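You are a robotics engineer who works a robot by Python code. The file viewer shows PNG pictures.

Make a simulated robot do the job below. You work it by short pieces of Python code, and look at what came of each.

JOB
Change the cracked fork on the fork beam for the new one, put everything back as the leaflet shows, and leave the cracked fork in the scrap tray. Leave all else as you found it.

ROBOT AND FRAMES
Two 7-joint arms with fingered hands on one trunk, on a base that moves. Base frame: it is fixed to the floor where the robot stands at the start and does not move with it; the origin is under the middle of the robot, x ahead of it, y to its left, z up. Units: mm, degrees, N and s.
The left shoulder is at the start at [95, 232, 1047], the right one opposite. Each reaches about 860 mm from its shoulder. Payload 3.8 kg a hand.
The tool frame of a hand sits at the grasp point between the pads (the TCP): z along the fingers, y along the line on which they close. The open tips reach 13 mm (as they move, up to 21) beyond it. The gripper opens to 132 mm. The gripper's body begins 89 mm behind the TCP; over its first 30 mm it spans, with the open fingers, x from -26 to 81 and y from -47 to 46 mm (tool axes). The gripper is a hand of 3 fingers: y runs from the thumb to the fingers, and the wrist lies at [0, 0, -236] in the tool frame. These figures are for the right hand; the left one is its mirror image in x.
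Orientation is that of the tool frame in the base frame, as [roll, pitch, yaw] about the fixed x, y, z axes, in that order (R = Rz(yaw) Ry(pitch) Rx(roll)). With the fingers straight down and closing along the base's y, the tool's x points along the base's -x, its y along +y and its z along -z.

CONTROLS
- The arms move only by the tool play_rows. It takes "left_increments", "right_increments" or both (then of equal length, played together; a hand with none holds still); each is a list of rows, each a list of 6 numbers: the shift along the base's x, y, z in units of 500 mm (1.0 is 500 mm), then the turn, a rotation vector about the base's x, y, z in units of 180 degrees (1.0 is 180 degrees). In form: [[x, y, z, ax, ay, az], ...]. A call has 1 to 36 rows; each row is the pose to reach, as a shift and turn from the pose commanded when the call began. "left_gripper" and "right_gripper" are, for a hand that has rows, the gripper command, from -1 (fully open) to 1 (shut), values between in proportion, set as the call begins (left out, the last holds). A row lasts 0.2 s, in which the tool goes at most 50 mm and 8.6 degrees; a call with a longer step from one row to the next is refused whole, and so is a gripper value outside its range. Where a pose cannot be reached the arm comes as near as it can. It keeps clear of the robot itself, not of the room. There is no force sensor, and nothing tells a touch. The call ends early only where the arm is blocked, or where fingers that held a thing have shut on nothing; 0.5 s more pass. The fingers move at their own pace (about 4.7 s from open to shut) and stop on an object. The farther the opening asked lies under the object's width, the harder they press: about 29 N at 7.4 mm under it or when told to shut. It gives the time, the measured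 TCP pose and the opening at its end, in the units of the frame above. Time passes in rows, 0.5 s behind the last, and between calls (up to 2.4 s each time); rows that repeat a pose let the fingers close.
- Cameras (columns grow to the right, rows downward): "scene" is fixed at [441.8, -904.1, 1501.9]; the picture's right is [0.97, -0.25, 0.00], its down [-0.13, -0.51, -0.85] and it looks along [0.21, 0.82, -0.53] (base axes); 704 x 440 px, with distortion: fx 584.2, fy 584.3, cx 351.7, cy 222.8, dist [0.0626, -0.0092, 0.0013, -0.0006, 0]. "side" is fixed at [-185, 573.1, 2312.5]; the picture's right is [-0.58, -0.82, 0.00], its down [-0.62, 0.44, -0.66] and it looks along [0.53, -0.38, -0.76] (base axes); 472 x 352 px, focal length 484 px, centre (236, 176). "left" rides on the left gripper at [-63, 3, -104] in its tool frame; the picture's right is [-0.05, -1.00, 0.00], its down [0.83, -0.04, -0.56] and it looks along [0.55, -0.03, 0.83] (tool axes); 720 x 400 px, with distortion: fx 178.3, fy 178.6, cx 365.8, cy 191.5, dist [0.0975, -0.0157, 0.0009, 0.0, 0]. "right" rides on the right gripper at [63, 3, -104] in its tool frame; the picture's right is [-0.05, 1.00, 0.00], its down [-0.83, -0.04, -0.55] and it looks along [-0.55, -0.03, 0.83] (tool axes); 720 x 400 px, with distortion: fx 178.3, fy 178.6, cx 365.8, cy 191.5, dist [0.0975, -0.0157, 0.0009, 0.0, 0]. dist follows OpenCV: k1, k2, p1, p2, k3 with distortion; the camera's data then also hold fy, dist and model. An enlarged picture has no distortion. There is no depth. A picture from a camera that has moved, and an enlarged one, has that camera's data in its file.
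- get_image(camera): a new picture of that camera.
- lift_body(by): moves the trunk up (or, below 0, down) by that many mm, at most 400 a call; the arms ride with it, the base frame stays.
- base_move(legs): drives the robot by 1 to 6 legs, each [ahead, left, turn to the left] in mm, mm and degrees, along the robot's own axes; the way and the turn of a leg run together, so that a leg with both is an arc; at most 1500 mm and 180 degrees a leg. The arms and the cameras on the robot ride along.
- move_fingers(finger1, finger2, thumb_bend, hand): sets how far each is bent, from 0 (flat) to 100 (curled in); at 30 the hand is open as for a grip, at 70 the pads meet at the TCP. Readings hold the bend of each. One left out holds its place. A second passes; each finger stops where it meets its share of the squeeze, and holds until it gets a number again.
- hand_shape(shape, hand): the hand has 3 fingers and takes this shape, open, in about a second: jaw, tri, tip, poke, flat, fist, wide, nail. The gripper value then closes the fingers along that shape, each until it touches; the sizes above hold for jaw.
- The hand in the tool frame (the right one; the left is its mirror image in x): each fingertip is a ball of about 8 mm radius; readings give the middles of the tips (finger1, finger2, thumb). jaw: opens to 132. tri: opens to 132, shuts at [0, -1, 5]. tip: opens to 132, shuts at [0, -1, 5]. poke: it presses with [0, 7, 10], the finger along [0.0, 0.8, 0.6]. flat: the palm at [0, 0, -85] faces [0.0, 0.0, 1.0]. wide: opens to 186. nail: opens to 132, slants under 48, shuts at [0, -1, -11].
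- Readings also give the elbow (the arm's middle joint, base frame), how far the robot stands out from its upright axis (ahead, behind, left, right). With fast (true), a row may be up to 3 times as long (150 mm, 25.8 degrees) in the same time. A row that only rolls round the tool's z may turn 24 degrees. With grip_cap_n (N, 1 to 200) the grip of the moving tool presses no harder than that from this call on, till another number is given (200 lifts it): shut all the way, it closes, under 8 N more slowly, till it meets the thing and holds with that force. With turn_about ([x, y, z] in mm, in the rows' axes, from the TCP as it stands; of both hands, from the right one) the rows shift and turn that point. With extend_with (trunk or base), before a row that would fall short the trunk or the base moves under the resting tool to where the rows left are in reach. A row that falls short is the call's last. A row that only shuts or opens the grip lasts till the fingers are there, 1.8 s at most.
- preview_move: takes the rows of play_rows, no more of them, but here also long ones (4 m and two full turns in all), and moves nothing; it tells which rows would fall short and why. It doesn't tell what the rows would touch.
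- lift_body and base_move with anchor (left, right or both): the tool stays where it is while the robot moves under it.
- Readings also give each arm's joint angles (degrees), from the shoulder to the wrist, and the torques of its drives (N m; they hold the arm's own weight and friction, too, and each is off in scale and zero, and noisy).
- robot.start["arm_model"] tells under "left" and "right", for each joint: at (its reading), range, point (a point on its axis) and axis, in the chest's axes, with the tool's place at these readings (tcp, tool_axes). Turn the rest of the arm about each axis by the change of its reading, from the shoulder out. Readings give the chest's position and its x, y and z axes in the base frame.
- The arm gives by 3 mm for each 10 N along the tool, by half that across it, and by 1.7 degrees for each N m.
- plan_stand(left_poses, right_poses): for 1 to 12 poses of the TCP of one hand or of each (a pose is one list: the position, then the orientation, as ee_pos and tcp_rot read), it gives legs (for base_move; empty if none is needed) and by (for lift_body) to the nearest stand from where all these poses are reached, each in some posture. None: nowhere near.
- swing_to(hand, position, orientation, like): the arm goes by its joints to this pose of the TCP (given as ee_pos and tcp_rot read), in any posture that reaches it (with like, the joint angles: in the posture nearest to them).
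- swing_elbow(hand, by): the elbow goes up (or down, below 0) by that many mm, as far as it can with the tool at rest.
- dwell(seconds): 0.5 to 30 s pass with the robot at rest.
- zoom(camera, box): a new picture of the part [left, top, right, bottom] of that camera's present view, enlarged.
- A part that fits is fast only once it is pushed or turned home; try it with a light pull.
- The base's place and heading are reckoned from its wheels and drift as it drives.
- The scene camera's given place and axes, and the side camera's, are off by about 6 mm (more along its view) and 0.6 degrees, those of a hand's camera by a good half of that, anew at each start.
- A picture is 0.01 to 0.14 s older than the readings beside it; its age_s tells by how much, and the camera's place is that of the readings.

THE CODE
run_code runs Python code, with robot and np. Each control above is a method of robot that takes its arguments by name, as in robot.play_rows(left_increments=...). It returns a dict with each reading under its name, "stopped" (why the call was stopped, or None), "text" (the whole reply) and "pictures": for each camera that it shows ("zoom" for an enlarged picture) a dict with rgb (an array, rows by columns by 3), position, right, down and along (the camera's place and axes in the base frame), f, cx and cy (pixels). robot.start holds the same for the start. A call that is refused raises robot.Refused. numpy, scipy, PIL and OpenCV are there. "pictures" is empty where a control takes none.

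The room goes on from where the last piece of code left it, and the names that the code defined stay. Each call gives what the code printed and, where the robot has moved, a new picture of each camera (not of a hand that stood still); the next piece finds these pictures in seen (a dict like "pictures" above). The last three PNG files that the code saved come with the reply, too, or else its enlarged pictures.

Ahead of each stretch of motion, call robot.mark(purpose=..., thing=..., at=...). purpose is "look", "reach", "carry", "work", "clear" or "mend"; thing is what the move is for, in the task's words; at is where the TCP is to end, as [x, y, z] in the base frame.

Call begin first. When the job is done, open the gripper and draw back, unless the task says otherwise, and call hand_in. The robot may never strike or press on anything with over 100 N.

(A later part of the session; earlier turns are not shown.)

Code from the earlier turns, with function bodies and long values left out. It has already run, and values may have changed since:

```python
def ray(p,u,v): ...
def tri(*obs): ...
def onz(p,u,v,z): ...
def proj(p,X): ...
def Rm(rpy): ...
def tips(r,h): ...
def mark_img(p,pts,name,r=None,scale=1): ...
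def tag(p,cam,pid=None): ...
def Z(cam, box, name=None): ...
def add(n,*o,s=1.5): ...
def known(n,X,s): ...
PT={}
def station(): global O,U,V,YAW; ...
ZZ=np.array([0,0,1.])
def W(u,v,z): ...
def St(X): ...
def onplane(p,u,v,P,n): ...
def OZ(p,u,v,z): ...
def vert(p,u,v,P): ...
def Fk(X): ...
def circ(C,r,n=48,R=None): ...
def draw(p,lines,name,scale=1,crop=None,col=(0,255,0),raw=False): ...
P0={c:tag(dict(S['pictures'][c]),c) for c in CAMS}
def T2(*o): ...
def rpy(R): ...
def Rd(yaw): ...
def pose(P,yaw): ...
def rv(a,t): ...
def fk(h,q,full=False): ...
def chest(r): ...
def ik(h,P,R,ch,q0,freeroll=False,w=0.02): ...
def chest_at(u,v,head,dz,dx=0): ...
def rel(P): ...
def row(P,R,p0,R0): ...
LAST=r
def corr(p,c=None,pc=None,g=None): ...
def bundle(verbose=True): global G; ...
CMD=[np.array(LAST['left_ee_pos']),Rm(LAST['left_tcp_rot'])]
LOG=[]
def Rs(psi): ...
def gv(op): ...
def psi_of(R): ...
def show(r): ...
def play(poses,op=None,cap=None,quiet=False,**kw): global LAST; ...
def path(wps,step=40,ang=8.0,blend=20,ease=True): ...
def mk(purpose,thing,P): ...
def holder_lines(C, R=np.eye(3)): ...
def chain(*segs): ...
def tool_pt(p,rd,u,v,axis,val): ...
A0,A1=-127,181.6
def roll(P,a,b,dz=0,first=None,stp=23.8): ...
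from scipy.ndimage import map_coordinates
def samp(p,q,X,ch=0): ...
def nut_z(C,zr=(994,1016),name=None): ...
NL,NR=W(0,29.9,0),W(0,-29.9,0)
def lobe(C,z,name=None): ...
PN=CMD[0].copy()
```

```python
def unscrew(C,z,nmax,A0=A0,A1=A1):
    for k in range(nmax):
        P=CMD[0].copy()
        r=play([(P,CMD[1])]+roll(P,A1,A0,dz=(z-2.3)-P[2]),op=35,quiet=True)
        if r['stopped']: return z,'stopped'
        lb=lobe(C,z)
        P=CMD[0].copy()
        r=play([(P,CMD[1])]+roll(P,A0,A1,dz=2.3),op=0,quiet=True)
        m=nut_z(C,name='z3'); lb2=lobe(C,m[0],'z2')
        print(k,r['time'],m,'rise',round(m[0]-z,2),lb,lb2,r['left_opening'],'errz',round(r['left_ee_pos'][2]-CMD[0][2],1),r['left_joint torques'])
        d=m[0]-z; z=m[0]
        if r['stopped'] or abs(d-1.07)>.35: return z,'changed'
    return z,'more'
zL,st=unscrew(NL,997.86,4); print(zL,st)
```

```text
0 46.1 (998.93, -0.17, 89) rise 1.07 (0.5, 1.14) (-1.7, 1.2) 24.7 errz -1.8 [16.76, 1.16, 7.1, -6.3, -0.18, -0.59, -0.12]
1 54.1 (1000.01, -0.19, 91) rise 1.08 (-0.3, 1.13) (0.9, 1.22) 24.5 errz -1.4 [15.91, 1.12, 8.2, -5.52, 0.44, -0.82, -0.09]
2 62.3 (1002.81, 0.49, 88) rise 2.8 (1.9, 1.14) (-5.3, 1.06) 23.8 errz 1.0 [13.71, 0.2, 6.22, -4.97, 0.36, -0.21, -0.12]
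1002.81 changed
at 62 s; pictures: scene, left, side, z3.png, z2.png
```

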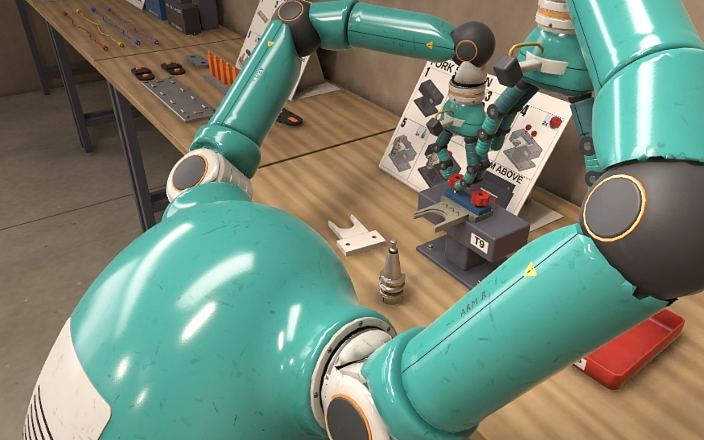

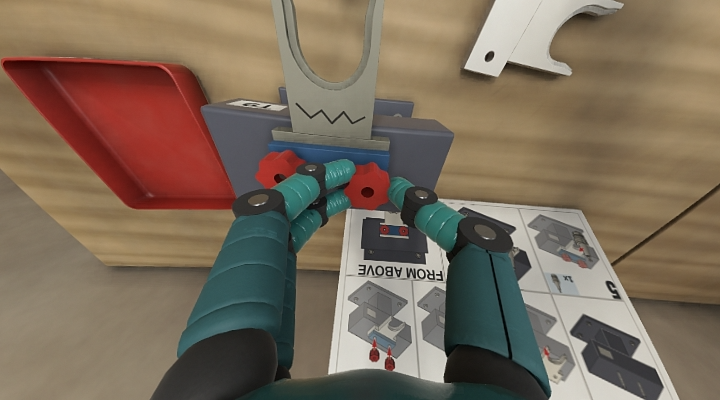

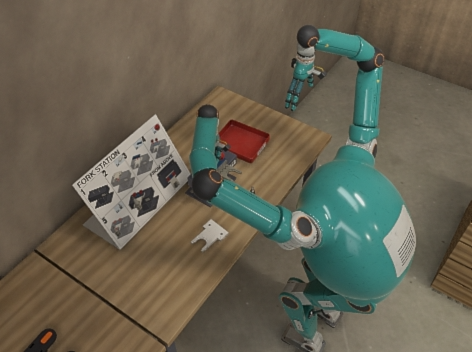

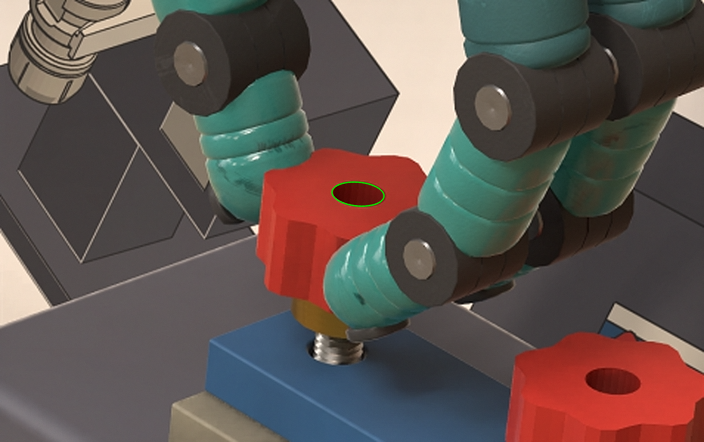

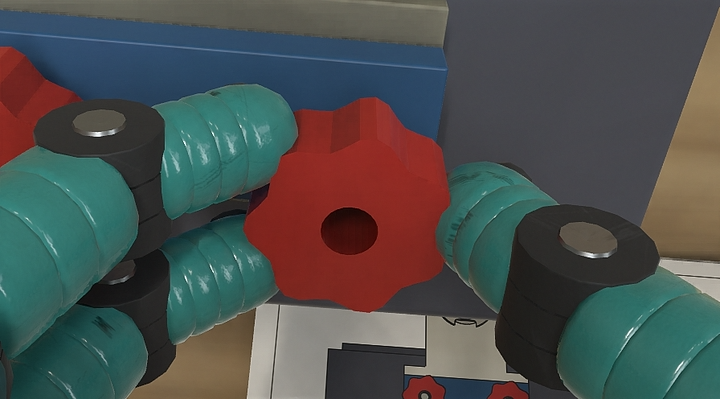

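```python
PKL=W(45,180,841.2); PSL=27
mk('carry','left red nut',PKL)
P=CMD[0].copy()
ps=chain(([(P+16*ZZ,Rs(A1))],dict(step=5.5,ease=False)),
         ([(W(3,45,1028),Rs(165)),(W(40,170,1005),Rs(105)),(W(45,180,930),Rs(65)),(W(45,180,850),Rs(PSL))],dict(step=30,ang=8.4,blend=30)),
         ([(PKL,Rs(PSL))],dict(step=4.5,ease=False)))
print(len(ps)); r=play(ps)
h1=Z('left',[310,140,430,230]); draw(h1,[circ(W(45,180,844.2),r_) for r_ in(4.2,16)],'z1')
```

```text
25
t 67.7 stop None | St [ 44.1 178.5 841.7] psi 27.4 err [-0.9 -1.5  0.5] [0.14 0.01 0.37] open 23.8 tips [[-12.6, 15.8, 5.6], [11.6, 16.6, 5.2], [-0.4, -20.8, 3.0]] 
    q [126.7, 75.7, -95.2, 96.8, -75.7, 79.9, -17.1] tq [13.68, 2.86, 6.81, -2.76, 0.12, -0.13, -0.13]
at 68 s; pictures: scene, left, side, z1.png
```

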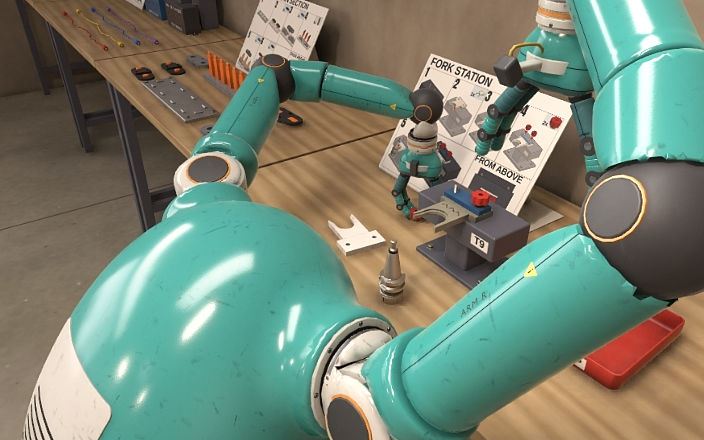

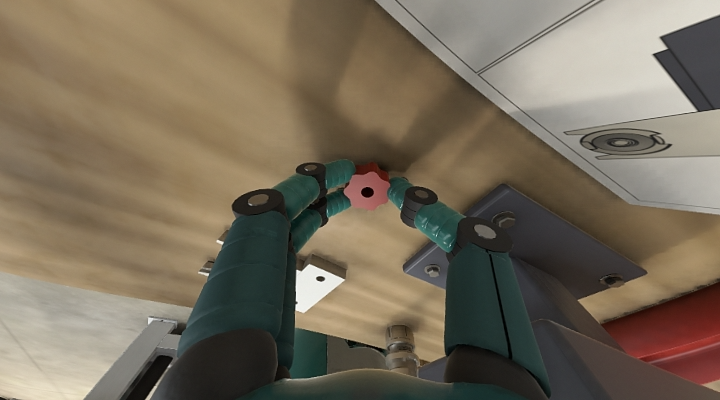

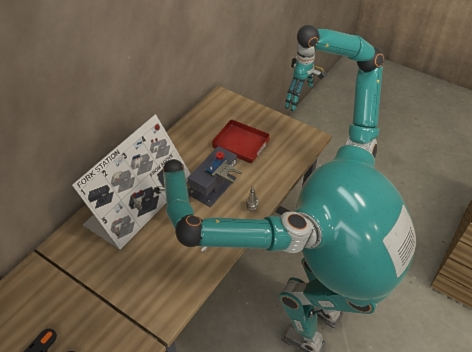

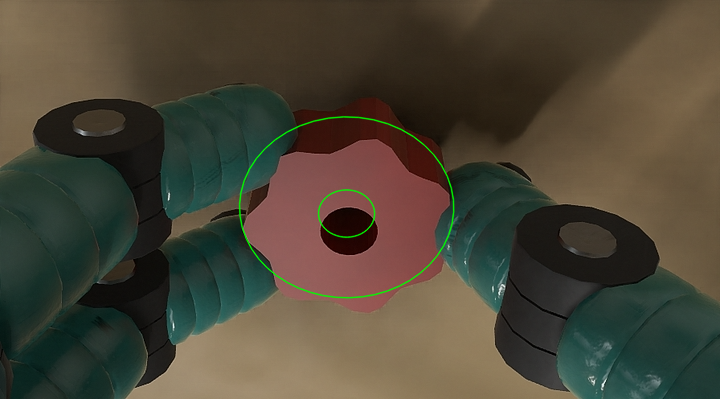

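```python
h2=Z('scene',[385,190,445,230]); draw(h2,[circ(W(44.5,179.2,z),r_) for z,r_ in[(844.2,4.2),(830.2,16),(822.2,9)]],'z1',2,(200,130,450,400))
h3=Z('scene',[440,172,500,212]); draw(h3,[circ(W(0,29.9,z),r_) for z,r_ in[(973.8,4.8),(990,3)]],'z2',2,(50,0,400,300))
```

```text
at 68 s; pictures: z1.png, z2.png
```

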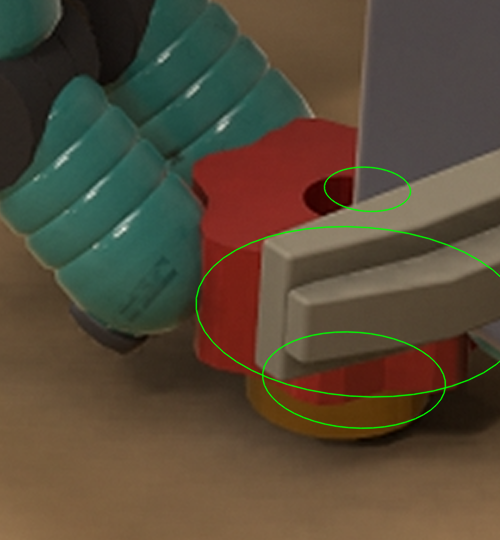

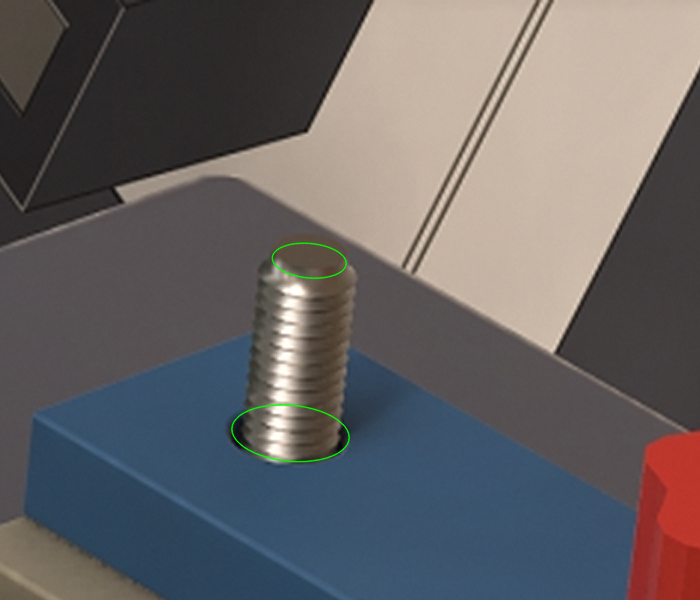

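```python
mk('clear','left red nut',PKL+60*ZZ)
r=play([(PKL,Rs(PSL))],op=36)
h4=Z('left',[310,140,430,230],'z1'); RD_h4=LAST
mk('reach','right red nut',W(0,-29.9,993.5))
ps=path([(W(45,180,880),Rs(20)),(W(42,172,1000),Rs(-25)),(W(20,90,1040),Rs(-65)),(W(0,-29.9,1035),Rs(-120)),(W(0,-29.9,1016),Rs(A0))],step=30,ang=8.4,blend=22)
print(len(ps)); r=play(ps)
e1=Z('left',[290,110,450,215])
L=[circ([*PT[n][:2],995.8],r_) for n in('nutR',) for r_ in(4.2,16)]
draw(e1,L,'z2')
```

```text
t 68.9 stop None | St [ 44.1 178.6 842. ] psi 27.4 err [-0.9 -1.4  0.8] [ 0.07 -0.07  0.37] open 38.6 tips [[-12.1, 26.2, 5.3], [11.4, 25.9, 5.0], [0.0, -26.6, 3.5]] 
    q [126.7, 75.7, -95.2, 96.8, -75.6, 79.9, -17.1] tq [13.89, 2.36, 6.81, -2.89, 0.15, -0.09, -0.18]
20
t 73.3 stop None | St [-6.0000e-01 -2.9900e+01  1.0145e+03] psi -127.1 err [-0.6  0.  -1.5] [ 0.03  0.1  -0.13] open 37.6 tips [[-12.1, 26.2, 5.3], [11.4, 25.9, 5.0], [0.0, -27.4, 3.2]] 
    q [138.1, 49.4, -72.6, 85.8, -68.7, 103.8, -146.7] tq [16.19, 3.54, 6.43, -3.07, 0.17, -0.17, -0.12]
at 73 s; pictures: scene, left, side, z1.png, z2.png
```

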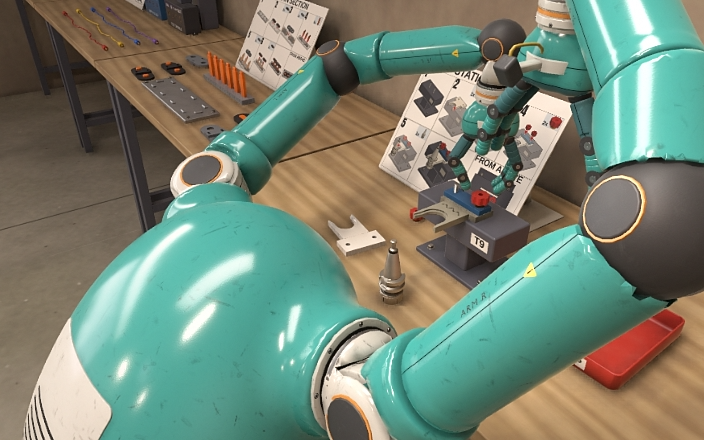

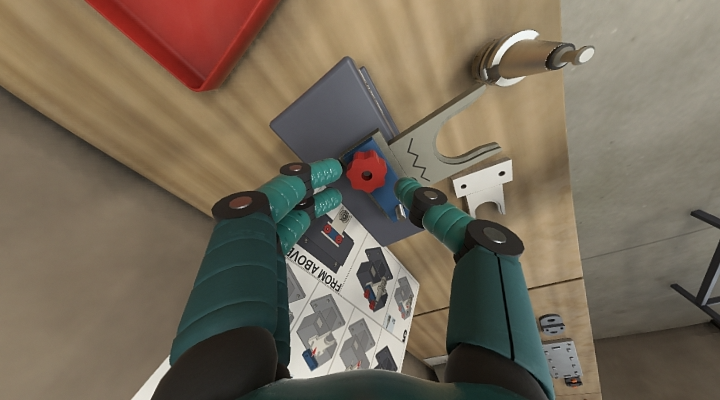

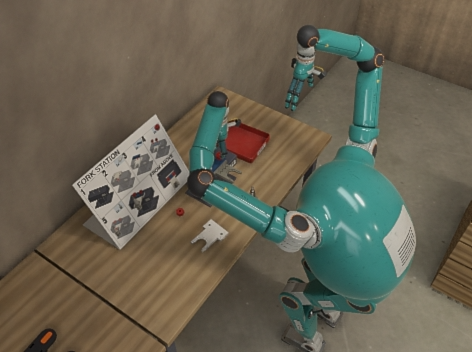

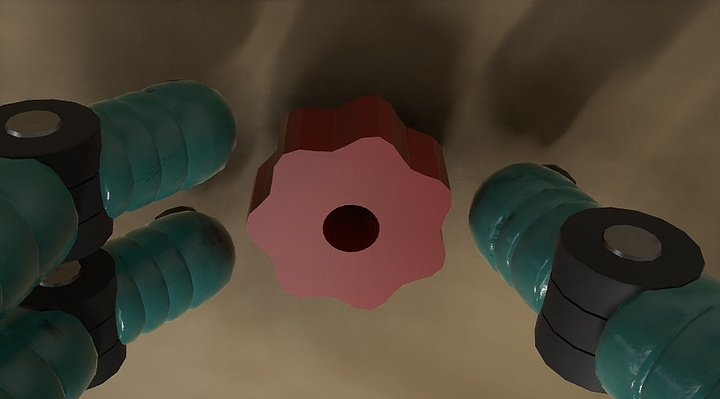

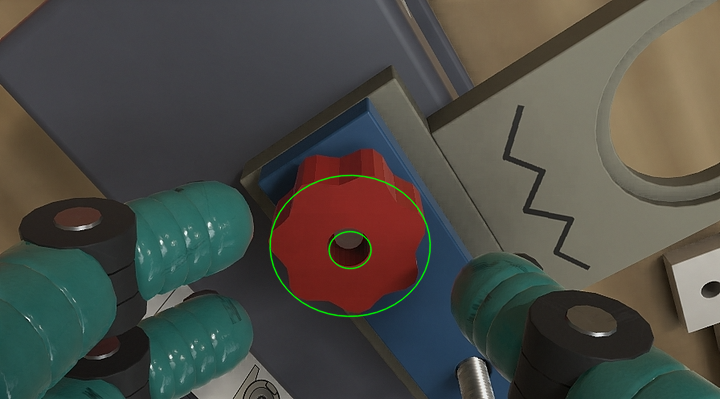

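```python
PN=W(0.2,-29.9,994.0)
r=play(path([(PN,Rs(A0))],step=12))
mk('work','right red nut',PN+6*ZZ)
r=play([(PN,Rs(A0)),(PN,Rs(A0+8)),(PN,Rs(A0+23))]+roll(PN,A0+23,A1,dz=1.0),op=0)
m=nut_z(NR); print(m,lobe(NR,m[0]))
if abs(m[0]-996.8)<.3:
    zR,st=unscrew(NR,m[0],5); print(zR,st)
```

```text
t 74.3 stop None | St [ 2.00e-01 -2.99e+01  9.94e+02] psi -126.9 err [0. 0. 0.] [ 0.1  -0.03  0.07] open 37.6 tips [[-12.1, 26.2, 5.3], [11.4, 25.9, 5.0], [0.0, -27.4, 3.2]] 
    q [136.0, 49.8, -73.0, 88.2, -70.1, 101.8, -145.7] tq [15.29, 3.71, 6.57, -3.16, 0.14, -0.15, -0.21]
t 78.8 stop None | St [ 6.000e-01 -3.020e+01  9.947e+02] psi -177.9 err [ 0.4 -0.3 -0.3] [ 0.04 -0.09  0.47] open 25.4 tips [[-11.9, 16.5, 3.7], [11.8, 16.0, 3.9], [0.0, -20.7, 3.2]] 
    q [155.9, 50.3, -104.1, 88.2, -52.8, 84.7, 153.9] tq [16.52, 1.42, 6.83, -4.59, 0.66, -0.47, -0.12]
(996.89, -0.07, 91) (-4.1, 1.24)
0 87.3 (997.97, -0.07, 91) rise 1.08 (-1.4, 1.12) (-4.3, 1.23) 24.1 errz -2.5 [17.62, 2.92, 6.95, -6.52, -0.18, -0.57, -0.12]
1 96.0 (999.04, -0.03, 91) rise 1.07 (0.5, 0.95) (-0.9, 1.19) 23.9 errz -0.6 [16.41, 4.36, 6.13, -6.07, -0.47, 0.04, -0.14]
2 104.8 (1000.09, -0.02, 89) rise 1.05 (-2.7, 1.09) (-6.8, 1.09) 23.4 errz -1.0 [16.86, 3.2, 7.22, -6.54, -0.09, -0.76, -0.1]
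3 113.0 (1003.36, 0.52, 86) rise 3.27 (-6.8, 1.11) (-6.4, 1.08) 23.3 errz 0.9 [15.08, 2.1, 5.4, -4.7, 0.2, -0.14, -0.16]
1003.36 changed
at 113 s; pictures: scene, left, side, z3.png, z2.png
```

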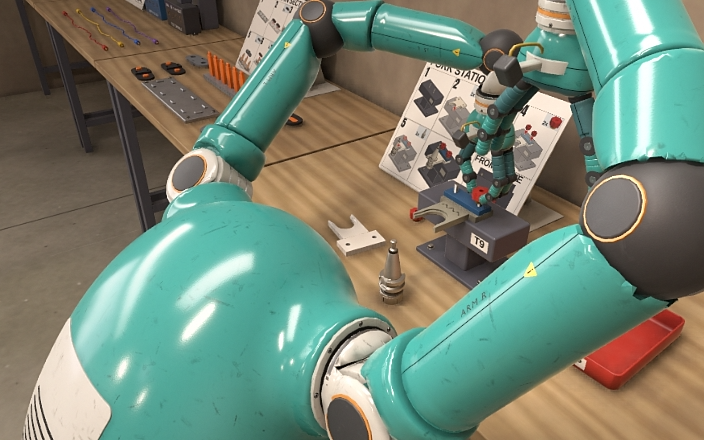

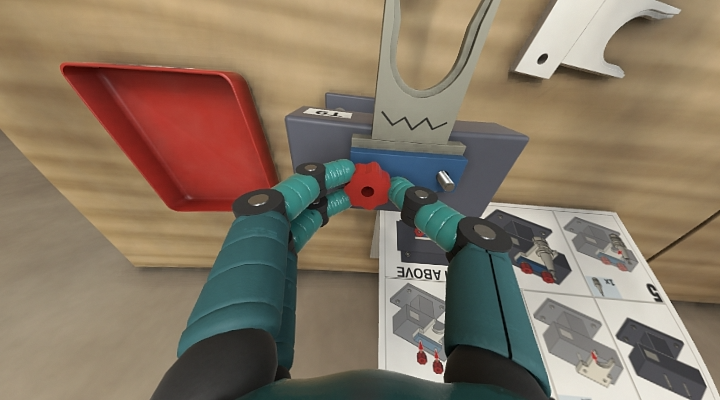

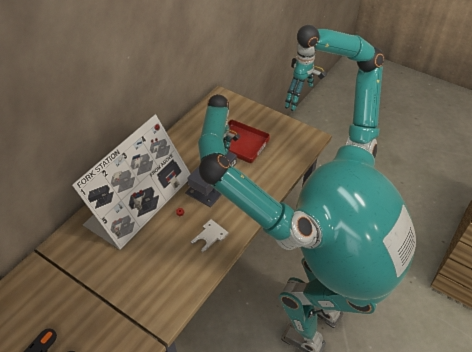

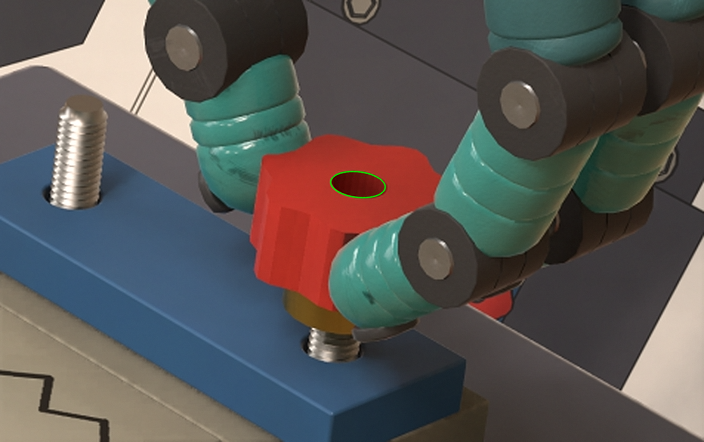

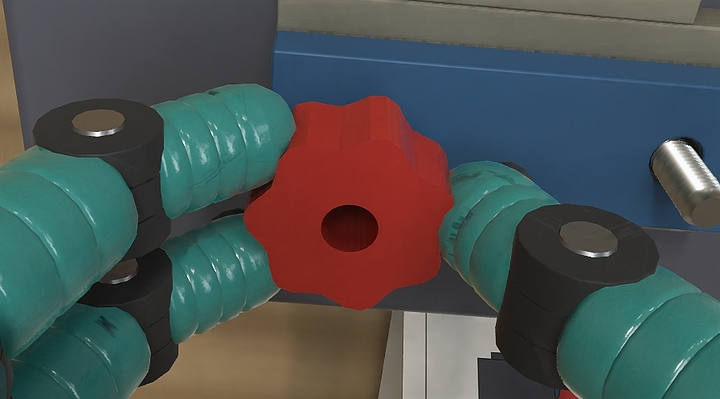

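```python
PKR=W(-12,180,841.0)
mk('carry','right red nut',PKR)
P=CMD[0].copy()
ps=chain(([(P+16*ZZ,Rs(A1))],dict(step=5.5,ease=False)),
         ([(W(-1,-15,1030),Rs(A1)),(W(-12,170,1020),Rs(A1)),(W(-12,180,930),Rs(A1)),(W(-12,180,850),Rs(A1))],dict(step=36,blend=30)),
         ([(PKR,Rs(A1))],dict(step=4.5,ease=False)))
r=play(ps); assert not r['stopped']
mk('clear','right red nut',PKR+60*ZZ)
r=play([(PKR,Rs(A1))],op=36)
h5=Z('left',[310,140,430,230],'z1')
mk('reach','blue clamp bar',W(0,0,975))
r=play(path([(W(-12,182,1025),Rs(181)),(W(0,0,1040),Rs(180)),(W(0,0,1012),Rs(180))],step=32,blend=25),op=104)
def rect(C,a,b,R=None):
    R=np.c_[U,V,ZZ] if R is None else R
    return np.array(C)+np.array([[a,b,0],[a,-b,0],[-a,-b,0],[-a,b,0],[a,b,0]])@R.T
i1=Z('left',[270,105,470,215])
draw(i1,[rect(W(0,0,973.8),15,45)]+[circ(W(0,v,z),r_) for v in(-29.9,29.9) for z,r_ in[(973.8,4.8),(990.5,3)]],'z2',2)
```

```text
t 116.7 stop None | St [-11.1 178.6 840.9] psi -178.4 err [ 0.9 -1.4 -0.1] [ 0.13 -0.06 -0.03] open 23.4 tips [[-11.9, 16.0, 5.2], [11.3, 16.8, 5.8], [0.2, -21.2, 2.9]] 
    q [136.9, 81.9, -107.4, 110.8, -74.4, 74.3, 143.1] tq [12.06, 0.44, 6.49, -2.85, 0.16, -0.1, -0.15]
t 117.9 stop None | St [-11.1 178.7 841.2] psi -178.4 err [ 0.9 -1.3  0.2] [ 0.13 -0.06 -0.03] open 35.8 tips [[-11.5, 25.9, 5.2], [12.3, 26.2, 5.2], [-0.2, -26.3, 4.0]] 
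    q [136.9, 81.9, -107.4, 110.8, -74.4, 74.3, 143.1] tq [11.75, 0.28, 6.43, -3.13, 0.17, -0.09, -0.18]
t 121.1 stop None | St [-3.0000e-01  2.0000e-01  1.0139e+03] psi -179.7 err [-0.3  0.2  1.9] [ 0.22 -0.02  0.27] open 103.0 tips [[-11.8, 60.1, 6.8], [11.5, 59.3, 4.7], [-0.2, -60.9, 4.5]] 
    q [153.4, 55.1, -98.0, 88.9, -56.1, 90.8, 151.7] tq [14.12, 2.18, 5.95, -4.18, 0.15, -0.16, -0.19]
at 121 s; pictures: scene, left, side, z1.png, z2.png
```

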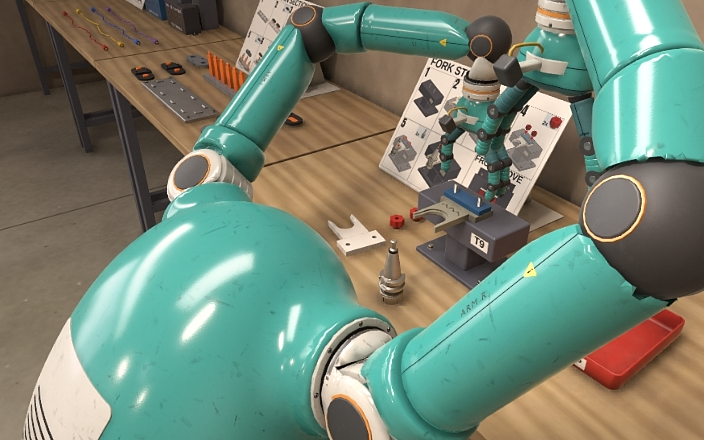

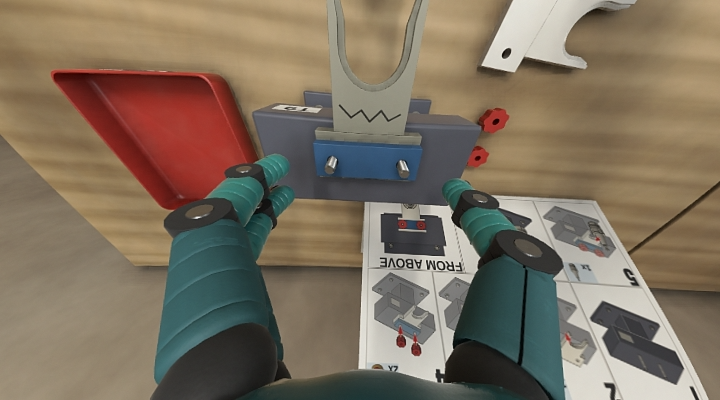

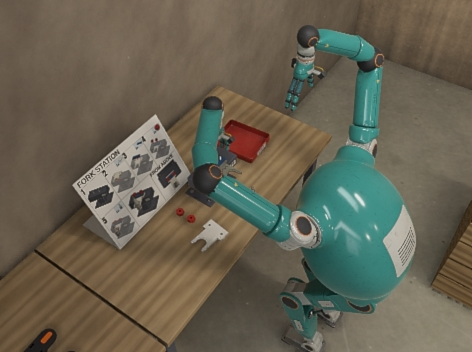

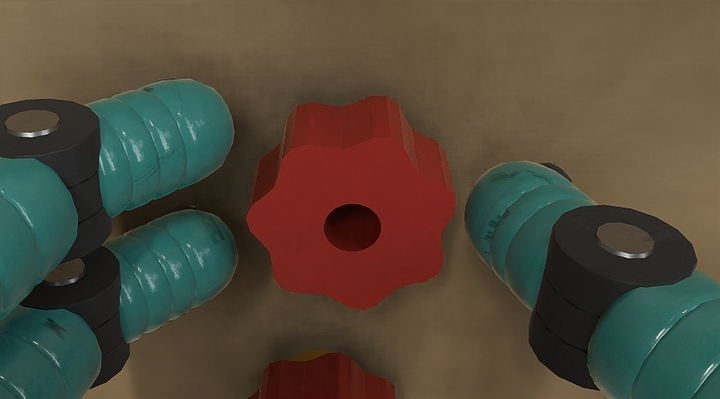

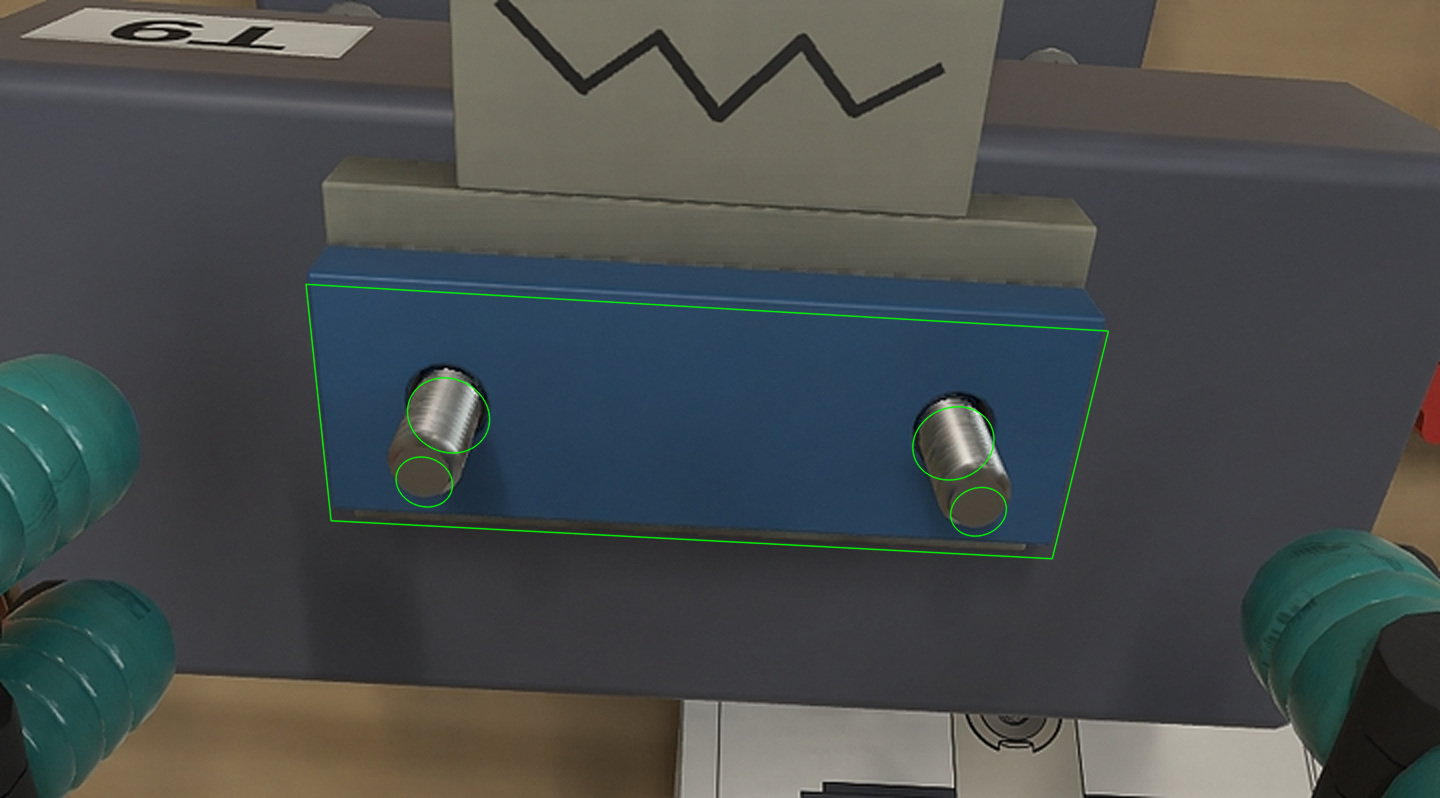

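```python
PB=W(-0.8,0,974.6)
r=play(path([(PB,Rs(180))],step=15))
i2=Z('left',[280,125,460,225]); i3=Z('scene',[430,170,510,225])
draw(i2,[rect(W(0,0,973.8),15,45)]+[circ(W(0,v,z),r_) for v in(-29.9,29.9) for z,r_ in[(973.8,4.8),(990.5,3)]],'z1',2)
mark_img(corr(i3),tips(LAST,'left'),'z2',8,2)
```

```text
t 122.4 stop None | St [-1.300e+00 -4.000e-01  9.744e+02] psi -179.8 err [-0.5 -0.4 -0.2] [ 0.22 -0.02  0.17] open 103.0 tips [[-11.8, 60.1, 6.8], [11.5, 59.3, 4.7], [-0.2, -60.9, 4.5]] 
    q [150.3, 55.8, -98.9, 93.5, -58.7, 86.0, 153.8] tq [14.27, 1.6, 6.17, -4.52, 0.23, 0.01, -0.2]
at 122 s; pictures: scene, left, side, z1.png, z2.png
```

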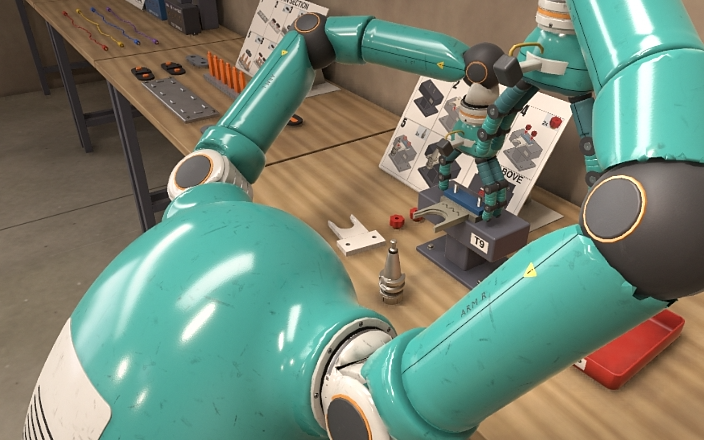

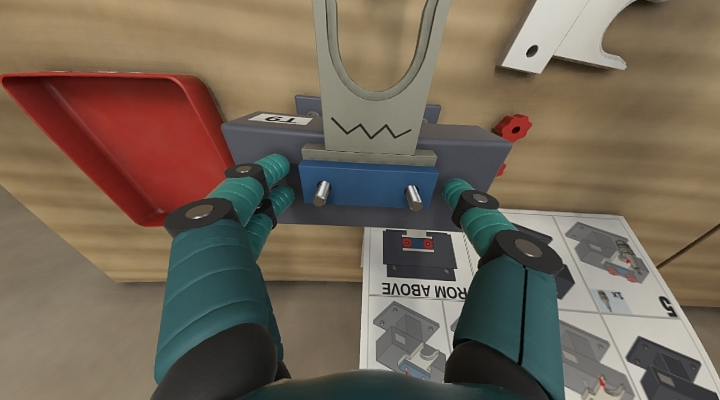

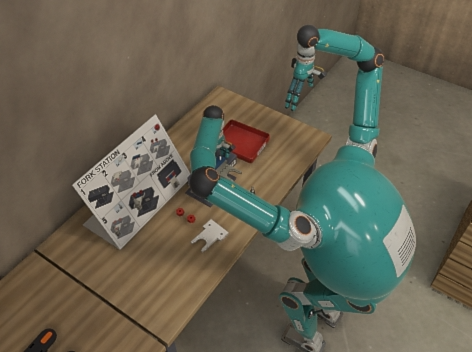

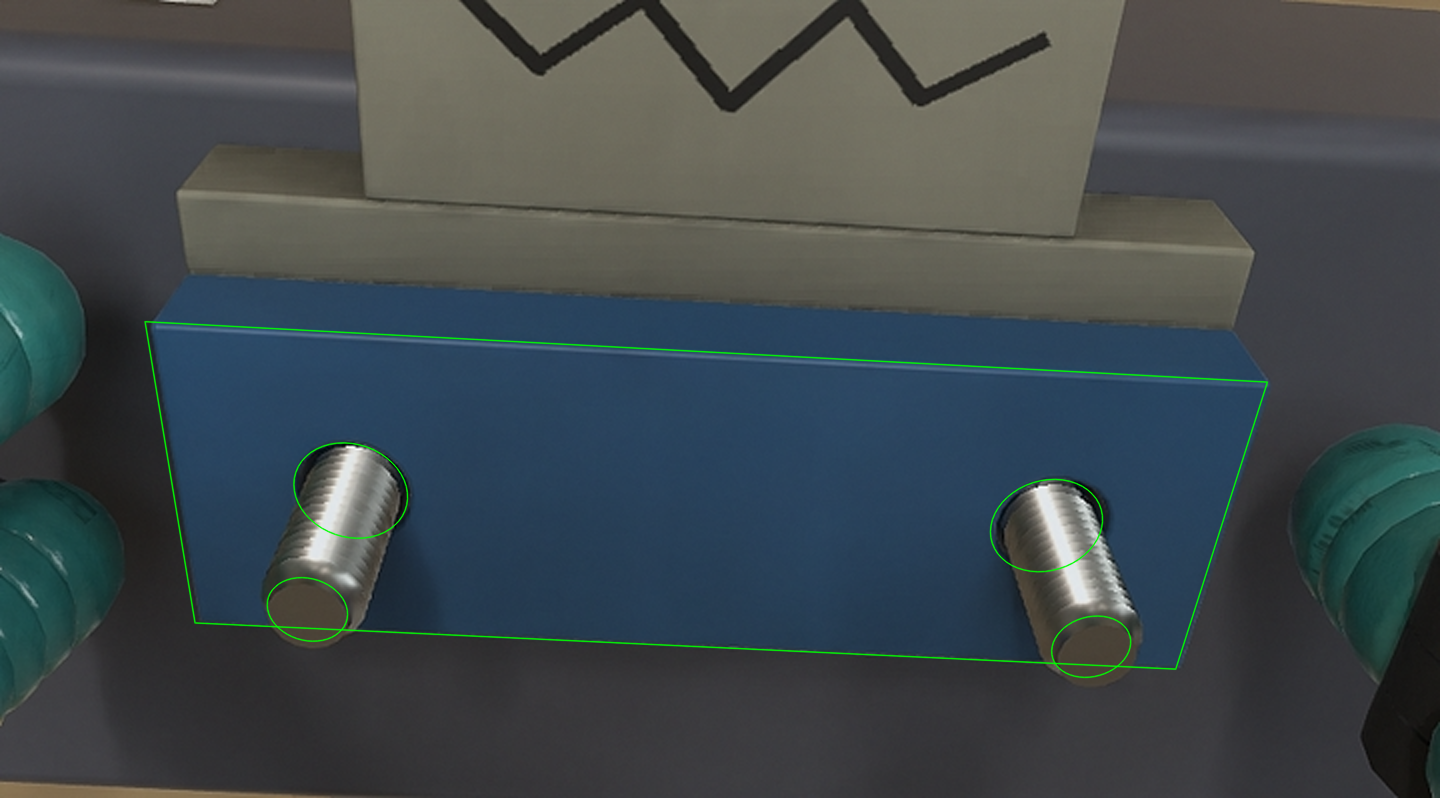

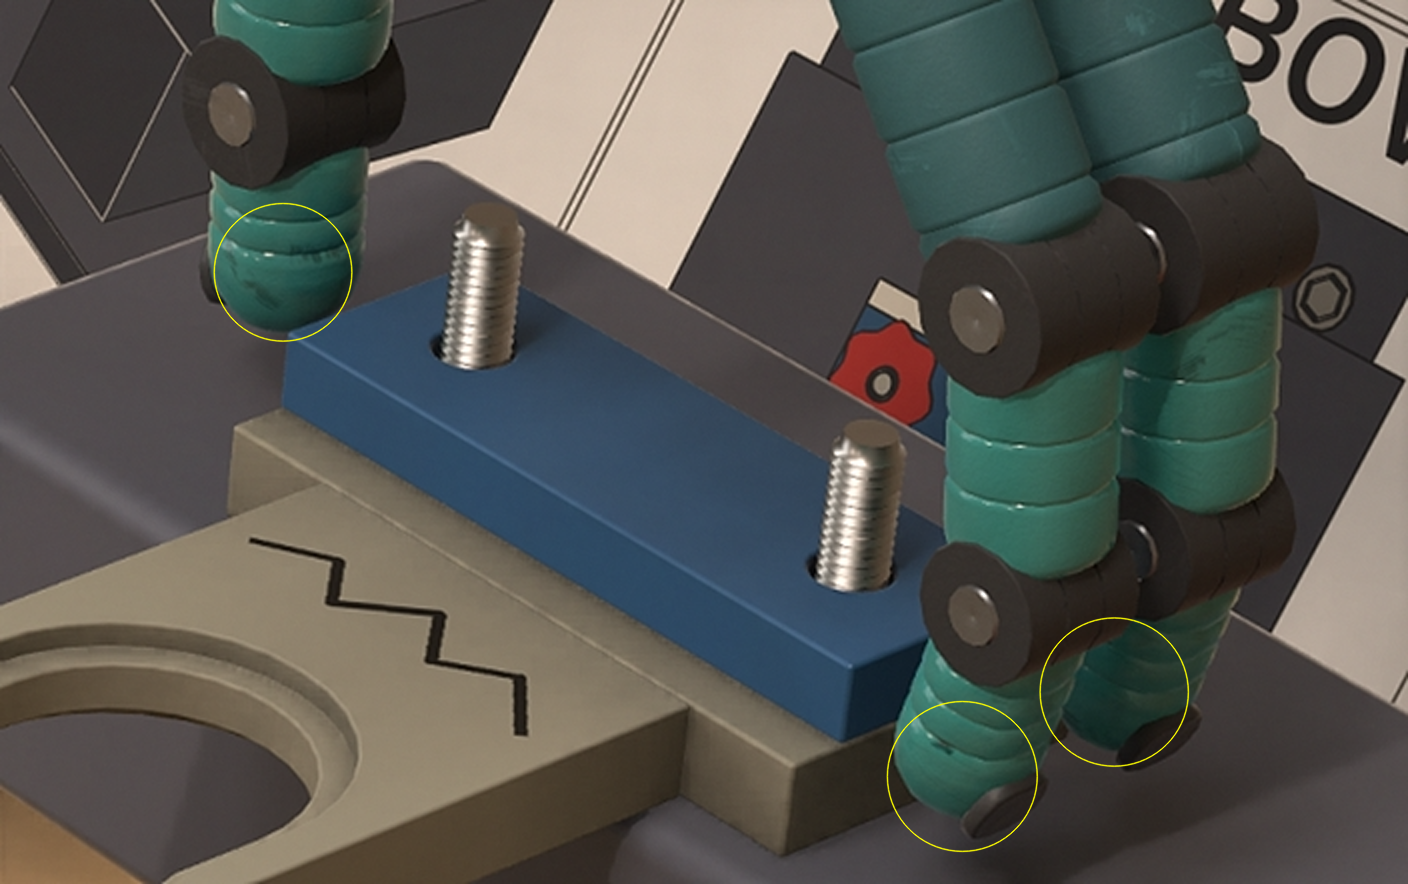

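```python
PB=W(0.2,0.2,974.0)
r=play([(PB,Rs(180))]*4,op=0,cap=18)
j1=Z('left',[280,125,460,225],'z1')
```

```text
t 123.6 stop None | St [-1.300e+00 -9.000e-01  9.744e+02] psi -179.8 err [-1.5 -1.1  0.4] [ 0.22 -0.02  0.17] open 87.4 tips [[-12.0, 50.7, 4.8], [12.3, 51.0, 5.1], [-0.1, -54.3, 4.3]] 
    q [150.3, 55.7, -98.9, 93.4, -58.6, 86.0, 153.7] tq [14.81, 2.0, 5.86, -4.39, 0.12, 0.09, -0.15]
at 124 s; pictures: scene, left, side, z1.png
```

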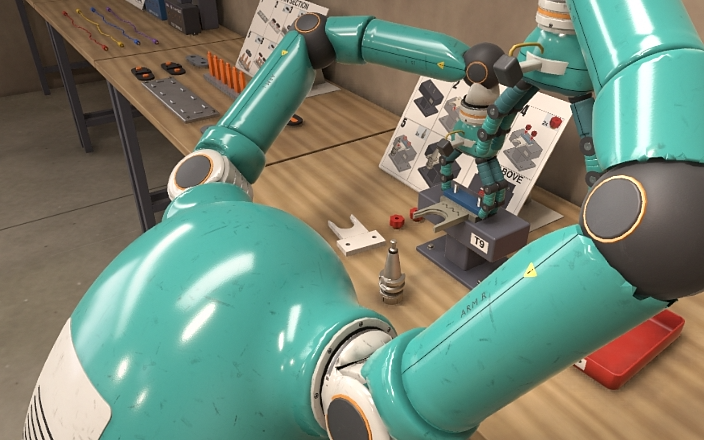

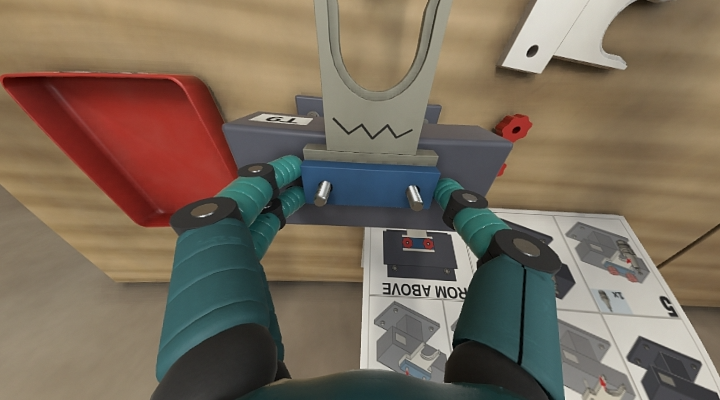

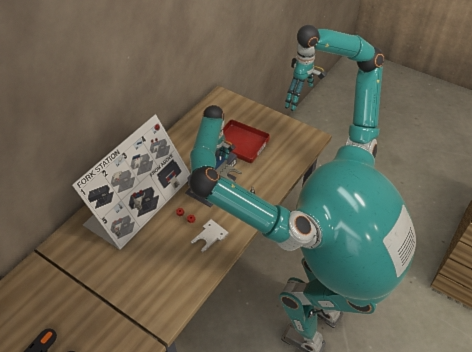

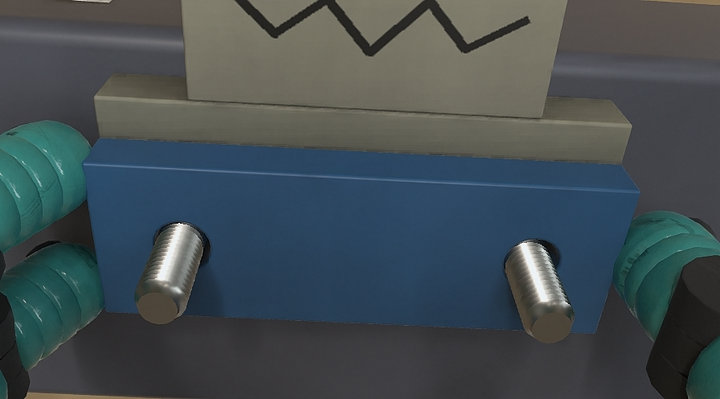

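```python
PKB=W(12,76,962.5)
mk('carry','blue clamp bar',PKB)
r=play(path([(W(-0.6,0,994),Rs(180))],step=6))
j2=Z('left',[280,125,460,225],'z1'); j3=Z('scene',[430,165,510,220],'z2')
```

```text
t 125.5 stop stopped in row 5 (left hand): the held thing left the tool; the commanded pose is now the measured one | St [ -1.1  11.8 990.4] psi -179.2 err [-0.5 11.8 -3.6] [0.87 0.54 0.76] open 31.5 tips [[-11.7, 11.6, 0.9], [12.0, 10.0, 1.4], [0.6, -27.4, 3.2]] 
    q [151.4, 56.7, -98.5, 92.1, -57.9, 88.9, 152.9] tq [17.64, -2.12, 10.53, -4.73, 1.29, -3.4, -0.25]
time: 125.5
left_ee_pos: [851.3, -54.2, 990.4]
left_tcp_rot: [-179.0, 0.2, 21.0]
left_opening: 31.5
left_shape: jaw
left_bend: [69.0, 70.0, 58.0]
left_fingertips: [[-11.7, 11.6, 0.9], [12.0, 10.0, 1.4], [0.6, -27.4, 3.2]]
left_joint angles: [151.4, 56.7, -98.5, 92.1, -57.9, 88.9, 152.9]
left_joint torques: [17.64, -2.12, 10.53, -4.73, 1.29, -3.4, -0.25]
left_elbow: [615.0, 122.8, 1219.3]
right_ee_pos: [774.3, -382.3, 1203.8]
right_tcp_rot: [-180.0, 0.1, -159.3]
right_opening: 131.7
right_shape: jaw
right_bend: [30.0, 30.0, 30.0]
right_fingertips: [[12.0, 74.8, 5.2], [-12.6, 74.0, 4.7], [-0.5,
at 126 s; pictures: scene, left, side, z1.png, z2.png
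```

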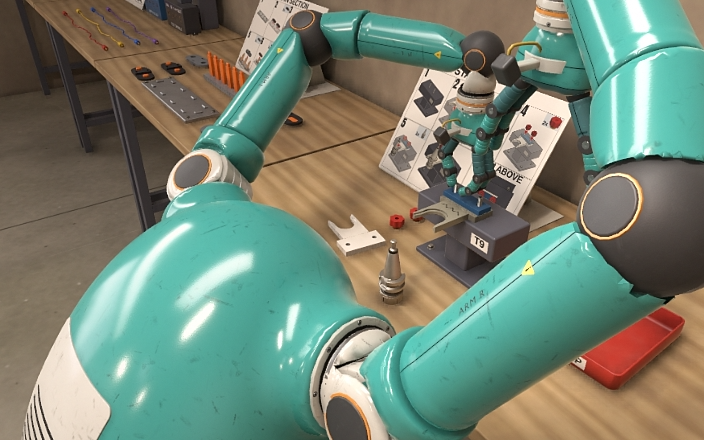

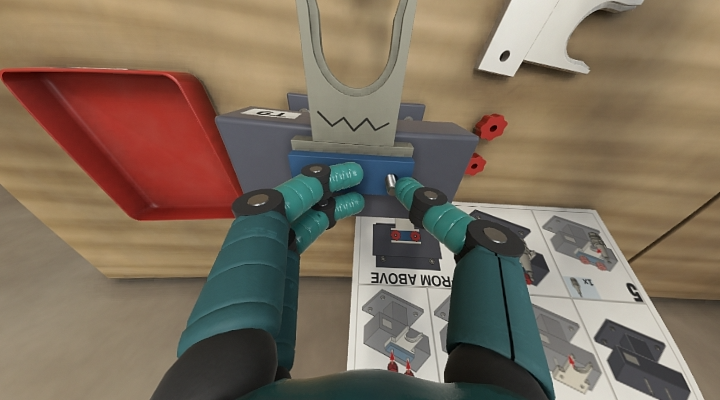

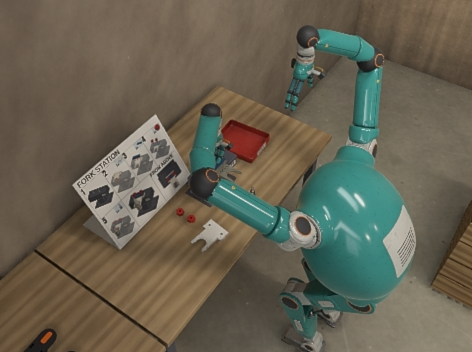

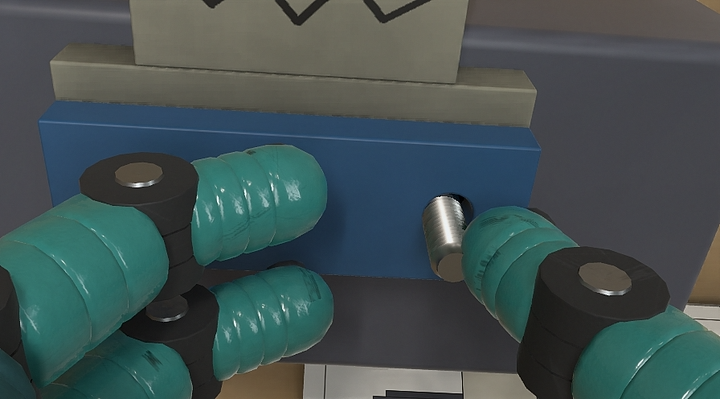

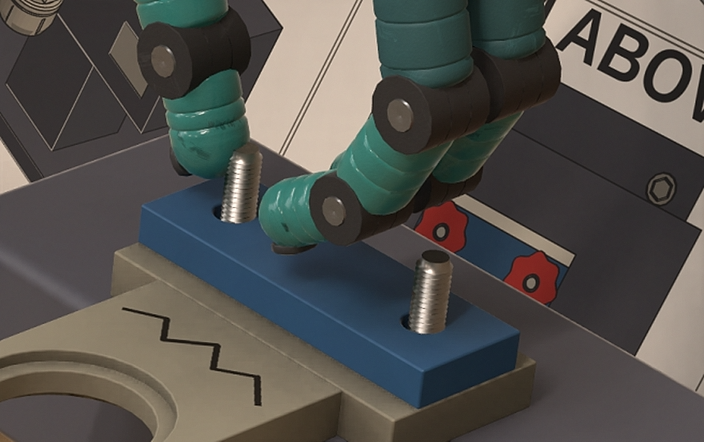

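```python
CMD[0]=np.array(LAST['left_ee_pos']); CMD[1]=Rm(LAST['left_tcp_rot'])
mk('mend','blue clamp bar',W(0,0,973))
r=play([(CMD[0].copy(),CMD[1])],op=46,cap=200)
print(r['robot x, y, heading'],r['chest position'],r['right_ee_pos'])
print([(l[2]['time'],l[2]['robot x, y, heading'],l[2]['chest position']) for l in LOG[::4]])
j2=Z('left',[280,125,460,225]); j3=Z('scene',[430,165,510,220])
draw(j2,[rect(W(0,0,973.8),15,45)]+[circ(W(0,v,z),r_) for v in(-29.9,29.9) for z,r_ in[(973.8,4.8),(990.7,3)]],'z1',2)
mark_img(corr(j3),tips(LAST,'left'),'z2',8,2)
```

```text
t 126.8 stop None | St [ -1.4   4.9 991.9] psi -179.4 err [-0.3 -6.9  1.5] [-0.43 -0.27 -0.2 ] open 47.5 tips [[-11.9, 28.9, 5.1], [12.2, 29.2, 5.3], [0.0, -36.0, 3.6]] 
    q [151.5, 56.2, -98.3, 91.9, -57.7, 88.6, 153.0] tq [14.71, 0.7, 6.8, -4.48, 0.28, -0.73, -0.19]
[408.4, -314.6, 20.5] [456.1, -298.6, 1033.4] [775.1, -383.6, 1202.8]
[(7.0, [408.4, -314.5, 20.6], [455.0, -298.4, 1033.8]), (15.3, [408.4, -314.5, 20.6], [455.0, -298.8, 1033.0]), (25.4, [408.3, -314.5, 20.6], [454.6, -298.8, 1035.0]), (33.9, [408.4, -314.5, 20.6], [456.6, -298.0, 1033.5]), (50.0, [408.4, -314.5, 20.6], [455.0, -298.9, 1033.7]), (67.7, [408.4, -314.5, 20.6], [455.8, -297.5, 1033.2]), (78.8, [408.3, -314.5, 20.6], [456.3, -297.4, 1034.4]), (96.0, [408.3, -314.6, 20.6], [457.2, -299.1, 1033.8]), (113.0, [408.4, -314.5, 20.6], [455.9, -298.8, 1033.8]), (122.4, [408.4, -314.5, 20.6], [455.9, -298.8, 1033.5])]
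at 127 s; pictures: scene, left, side, z1.png, z2.png
```

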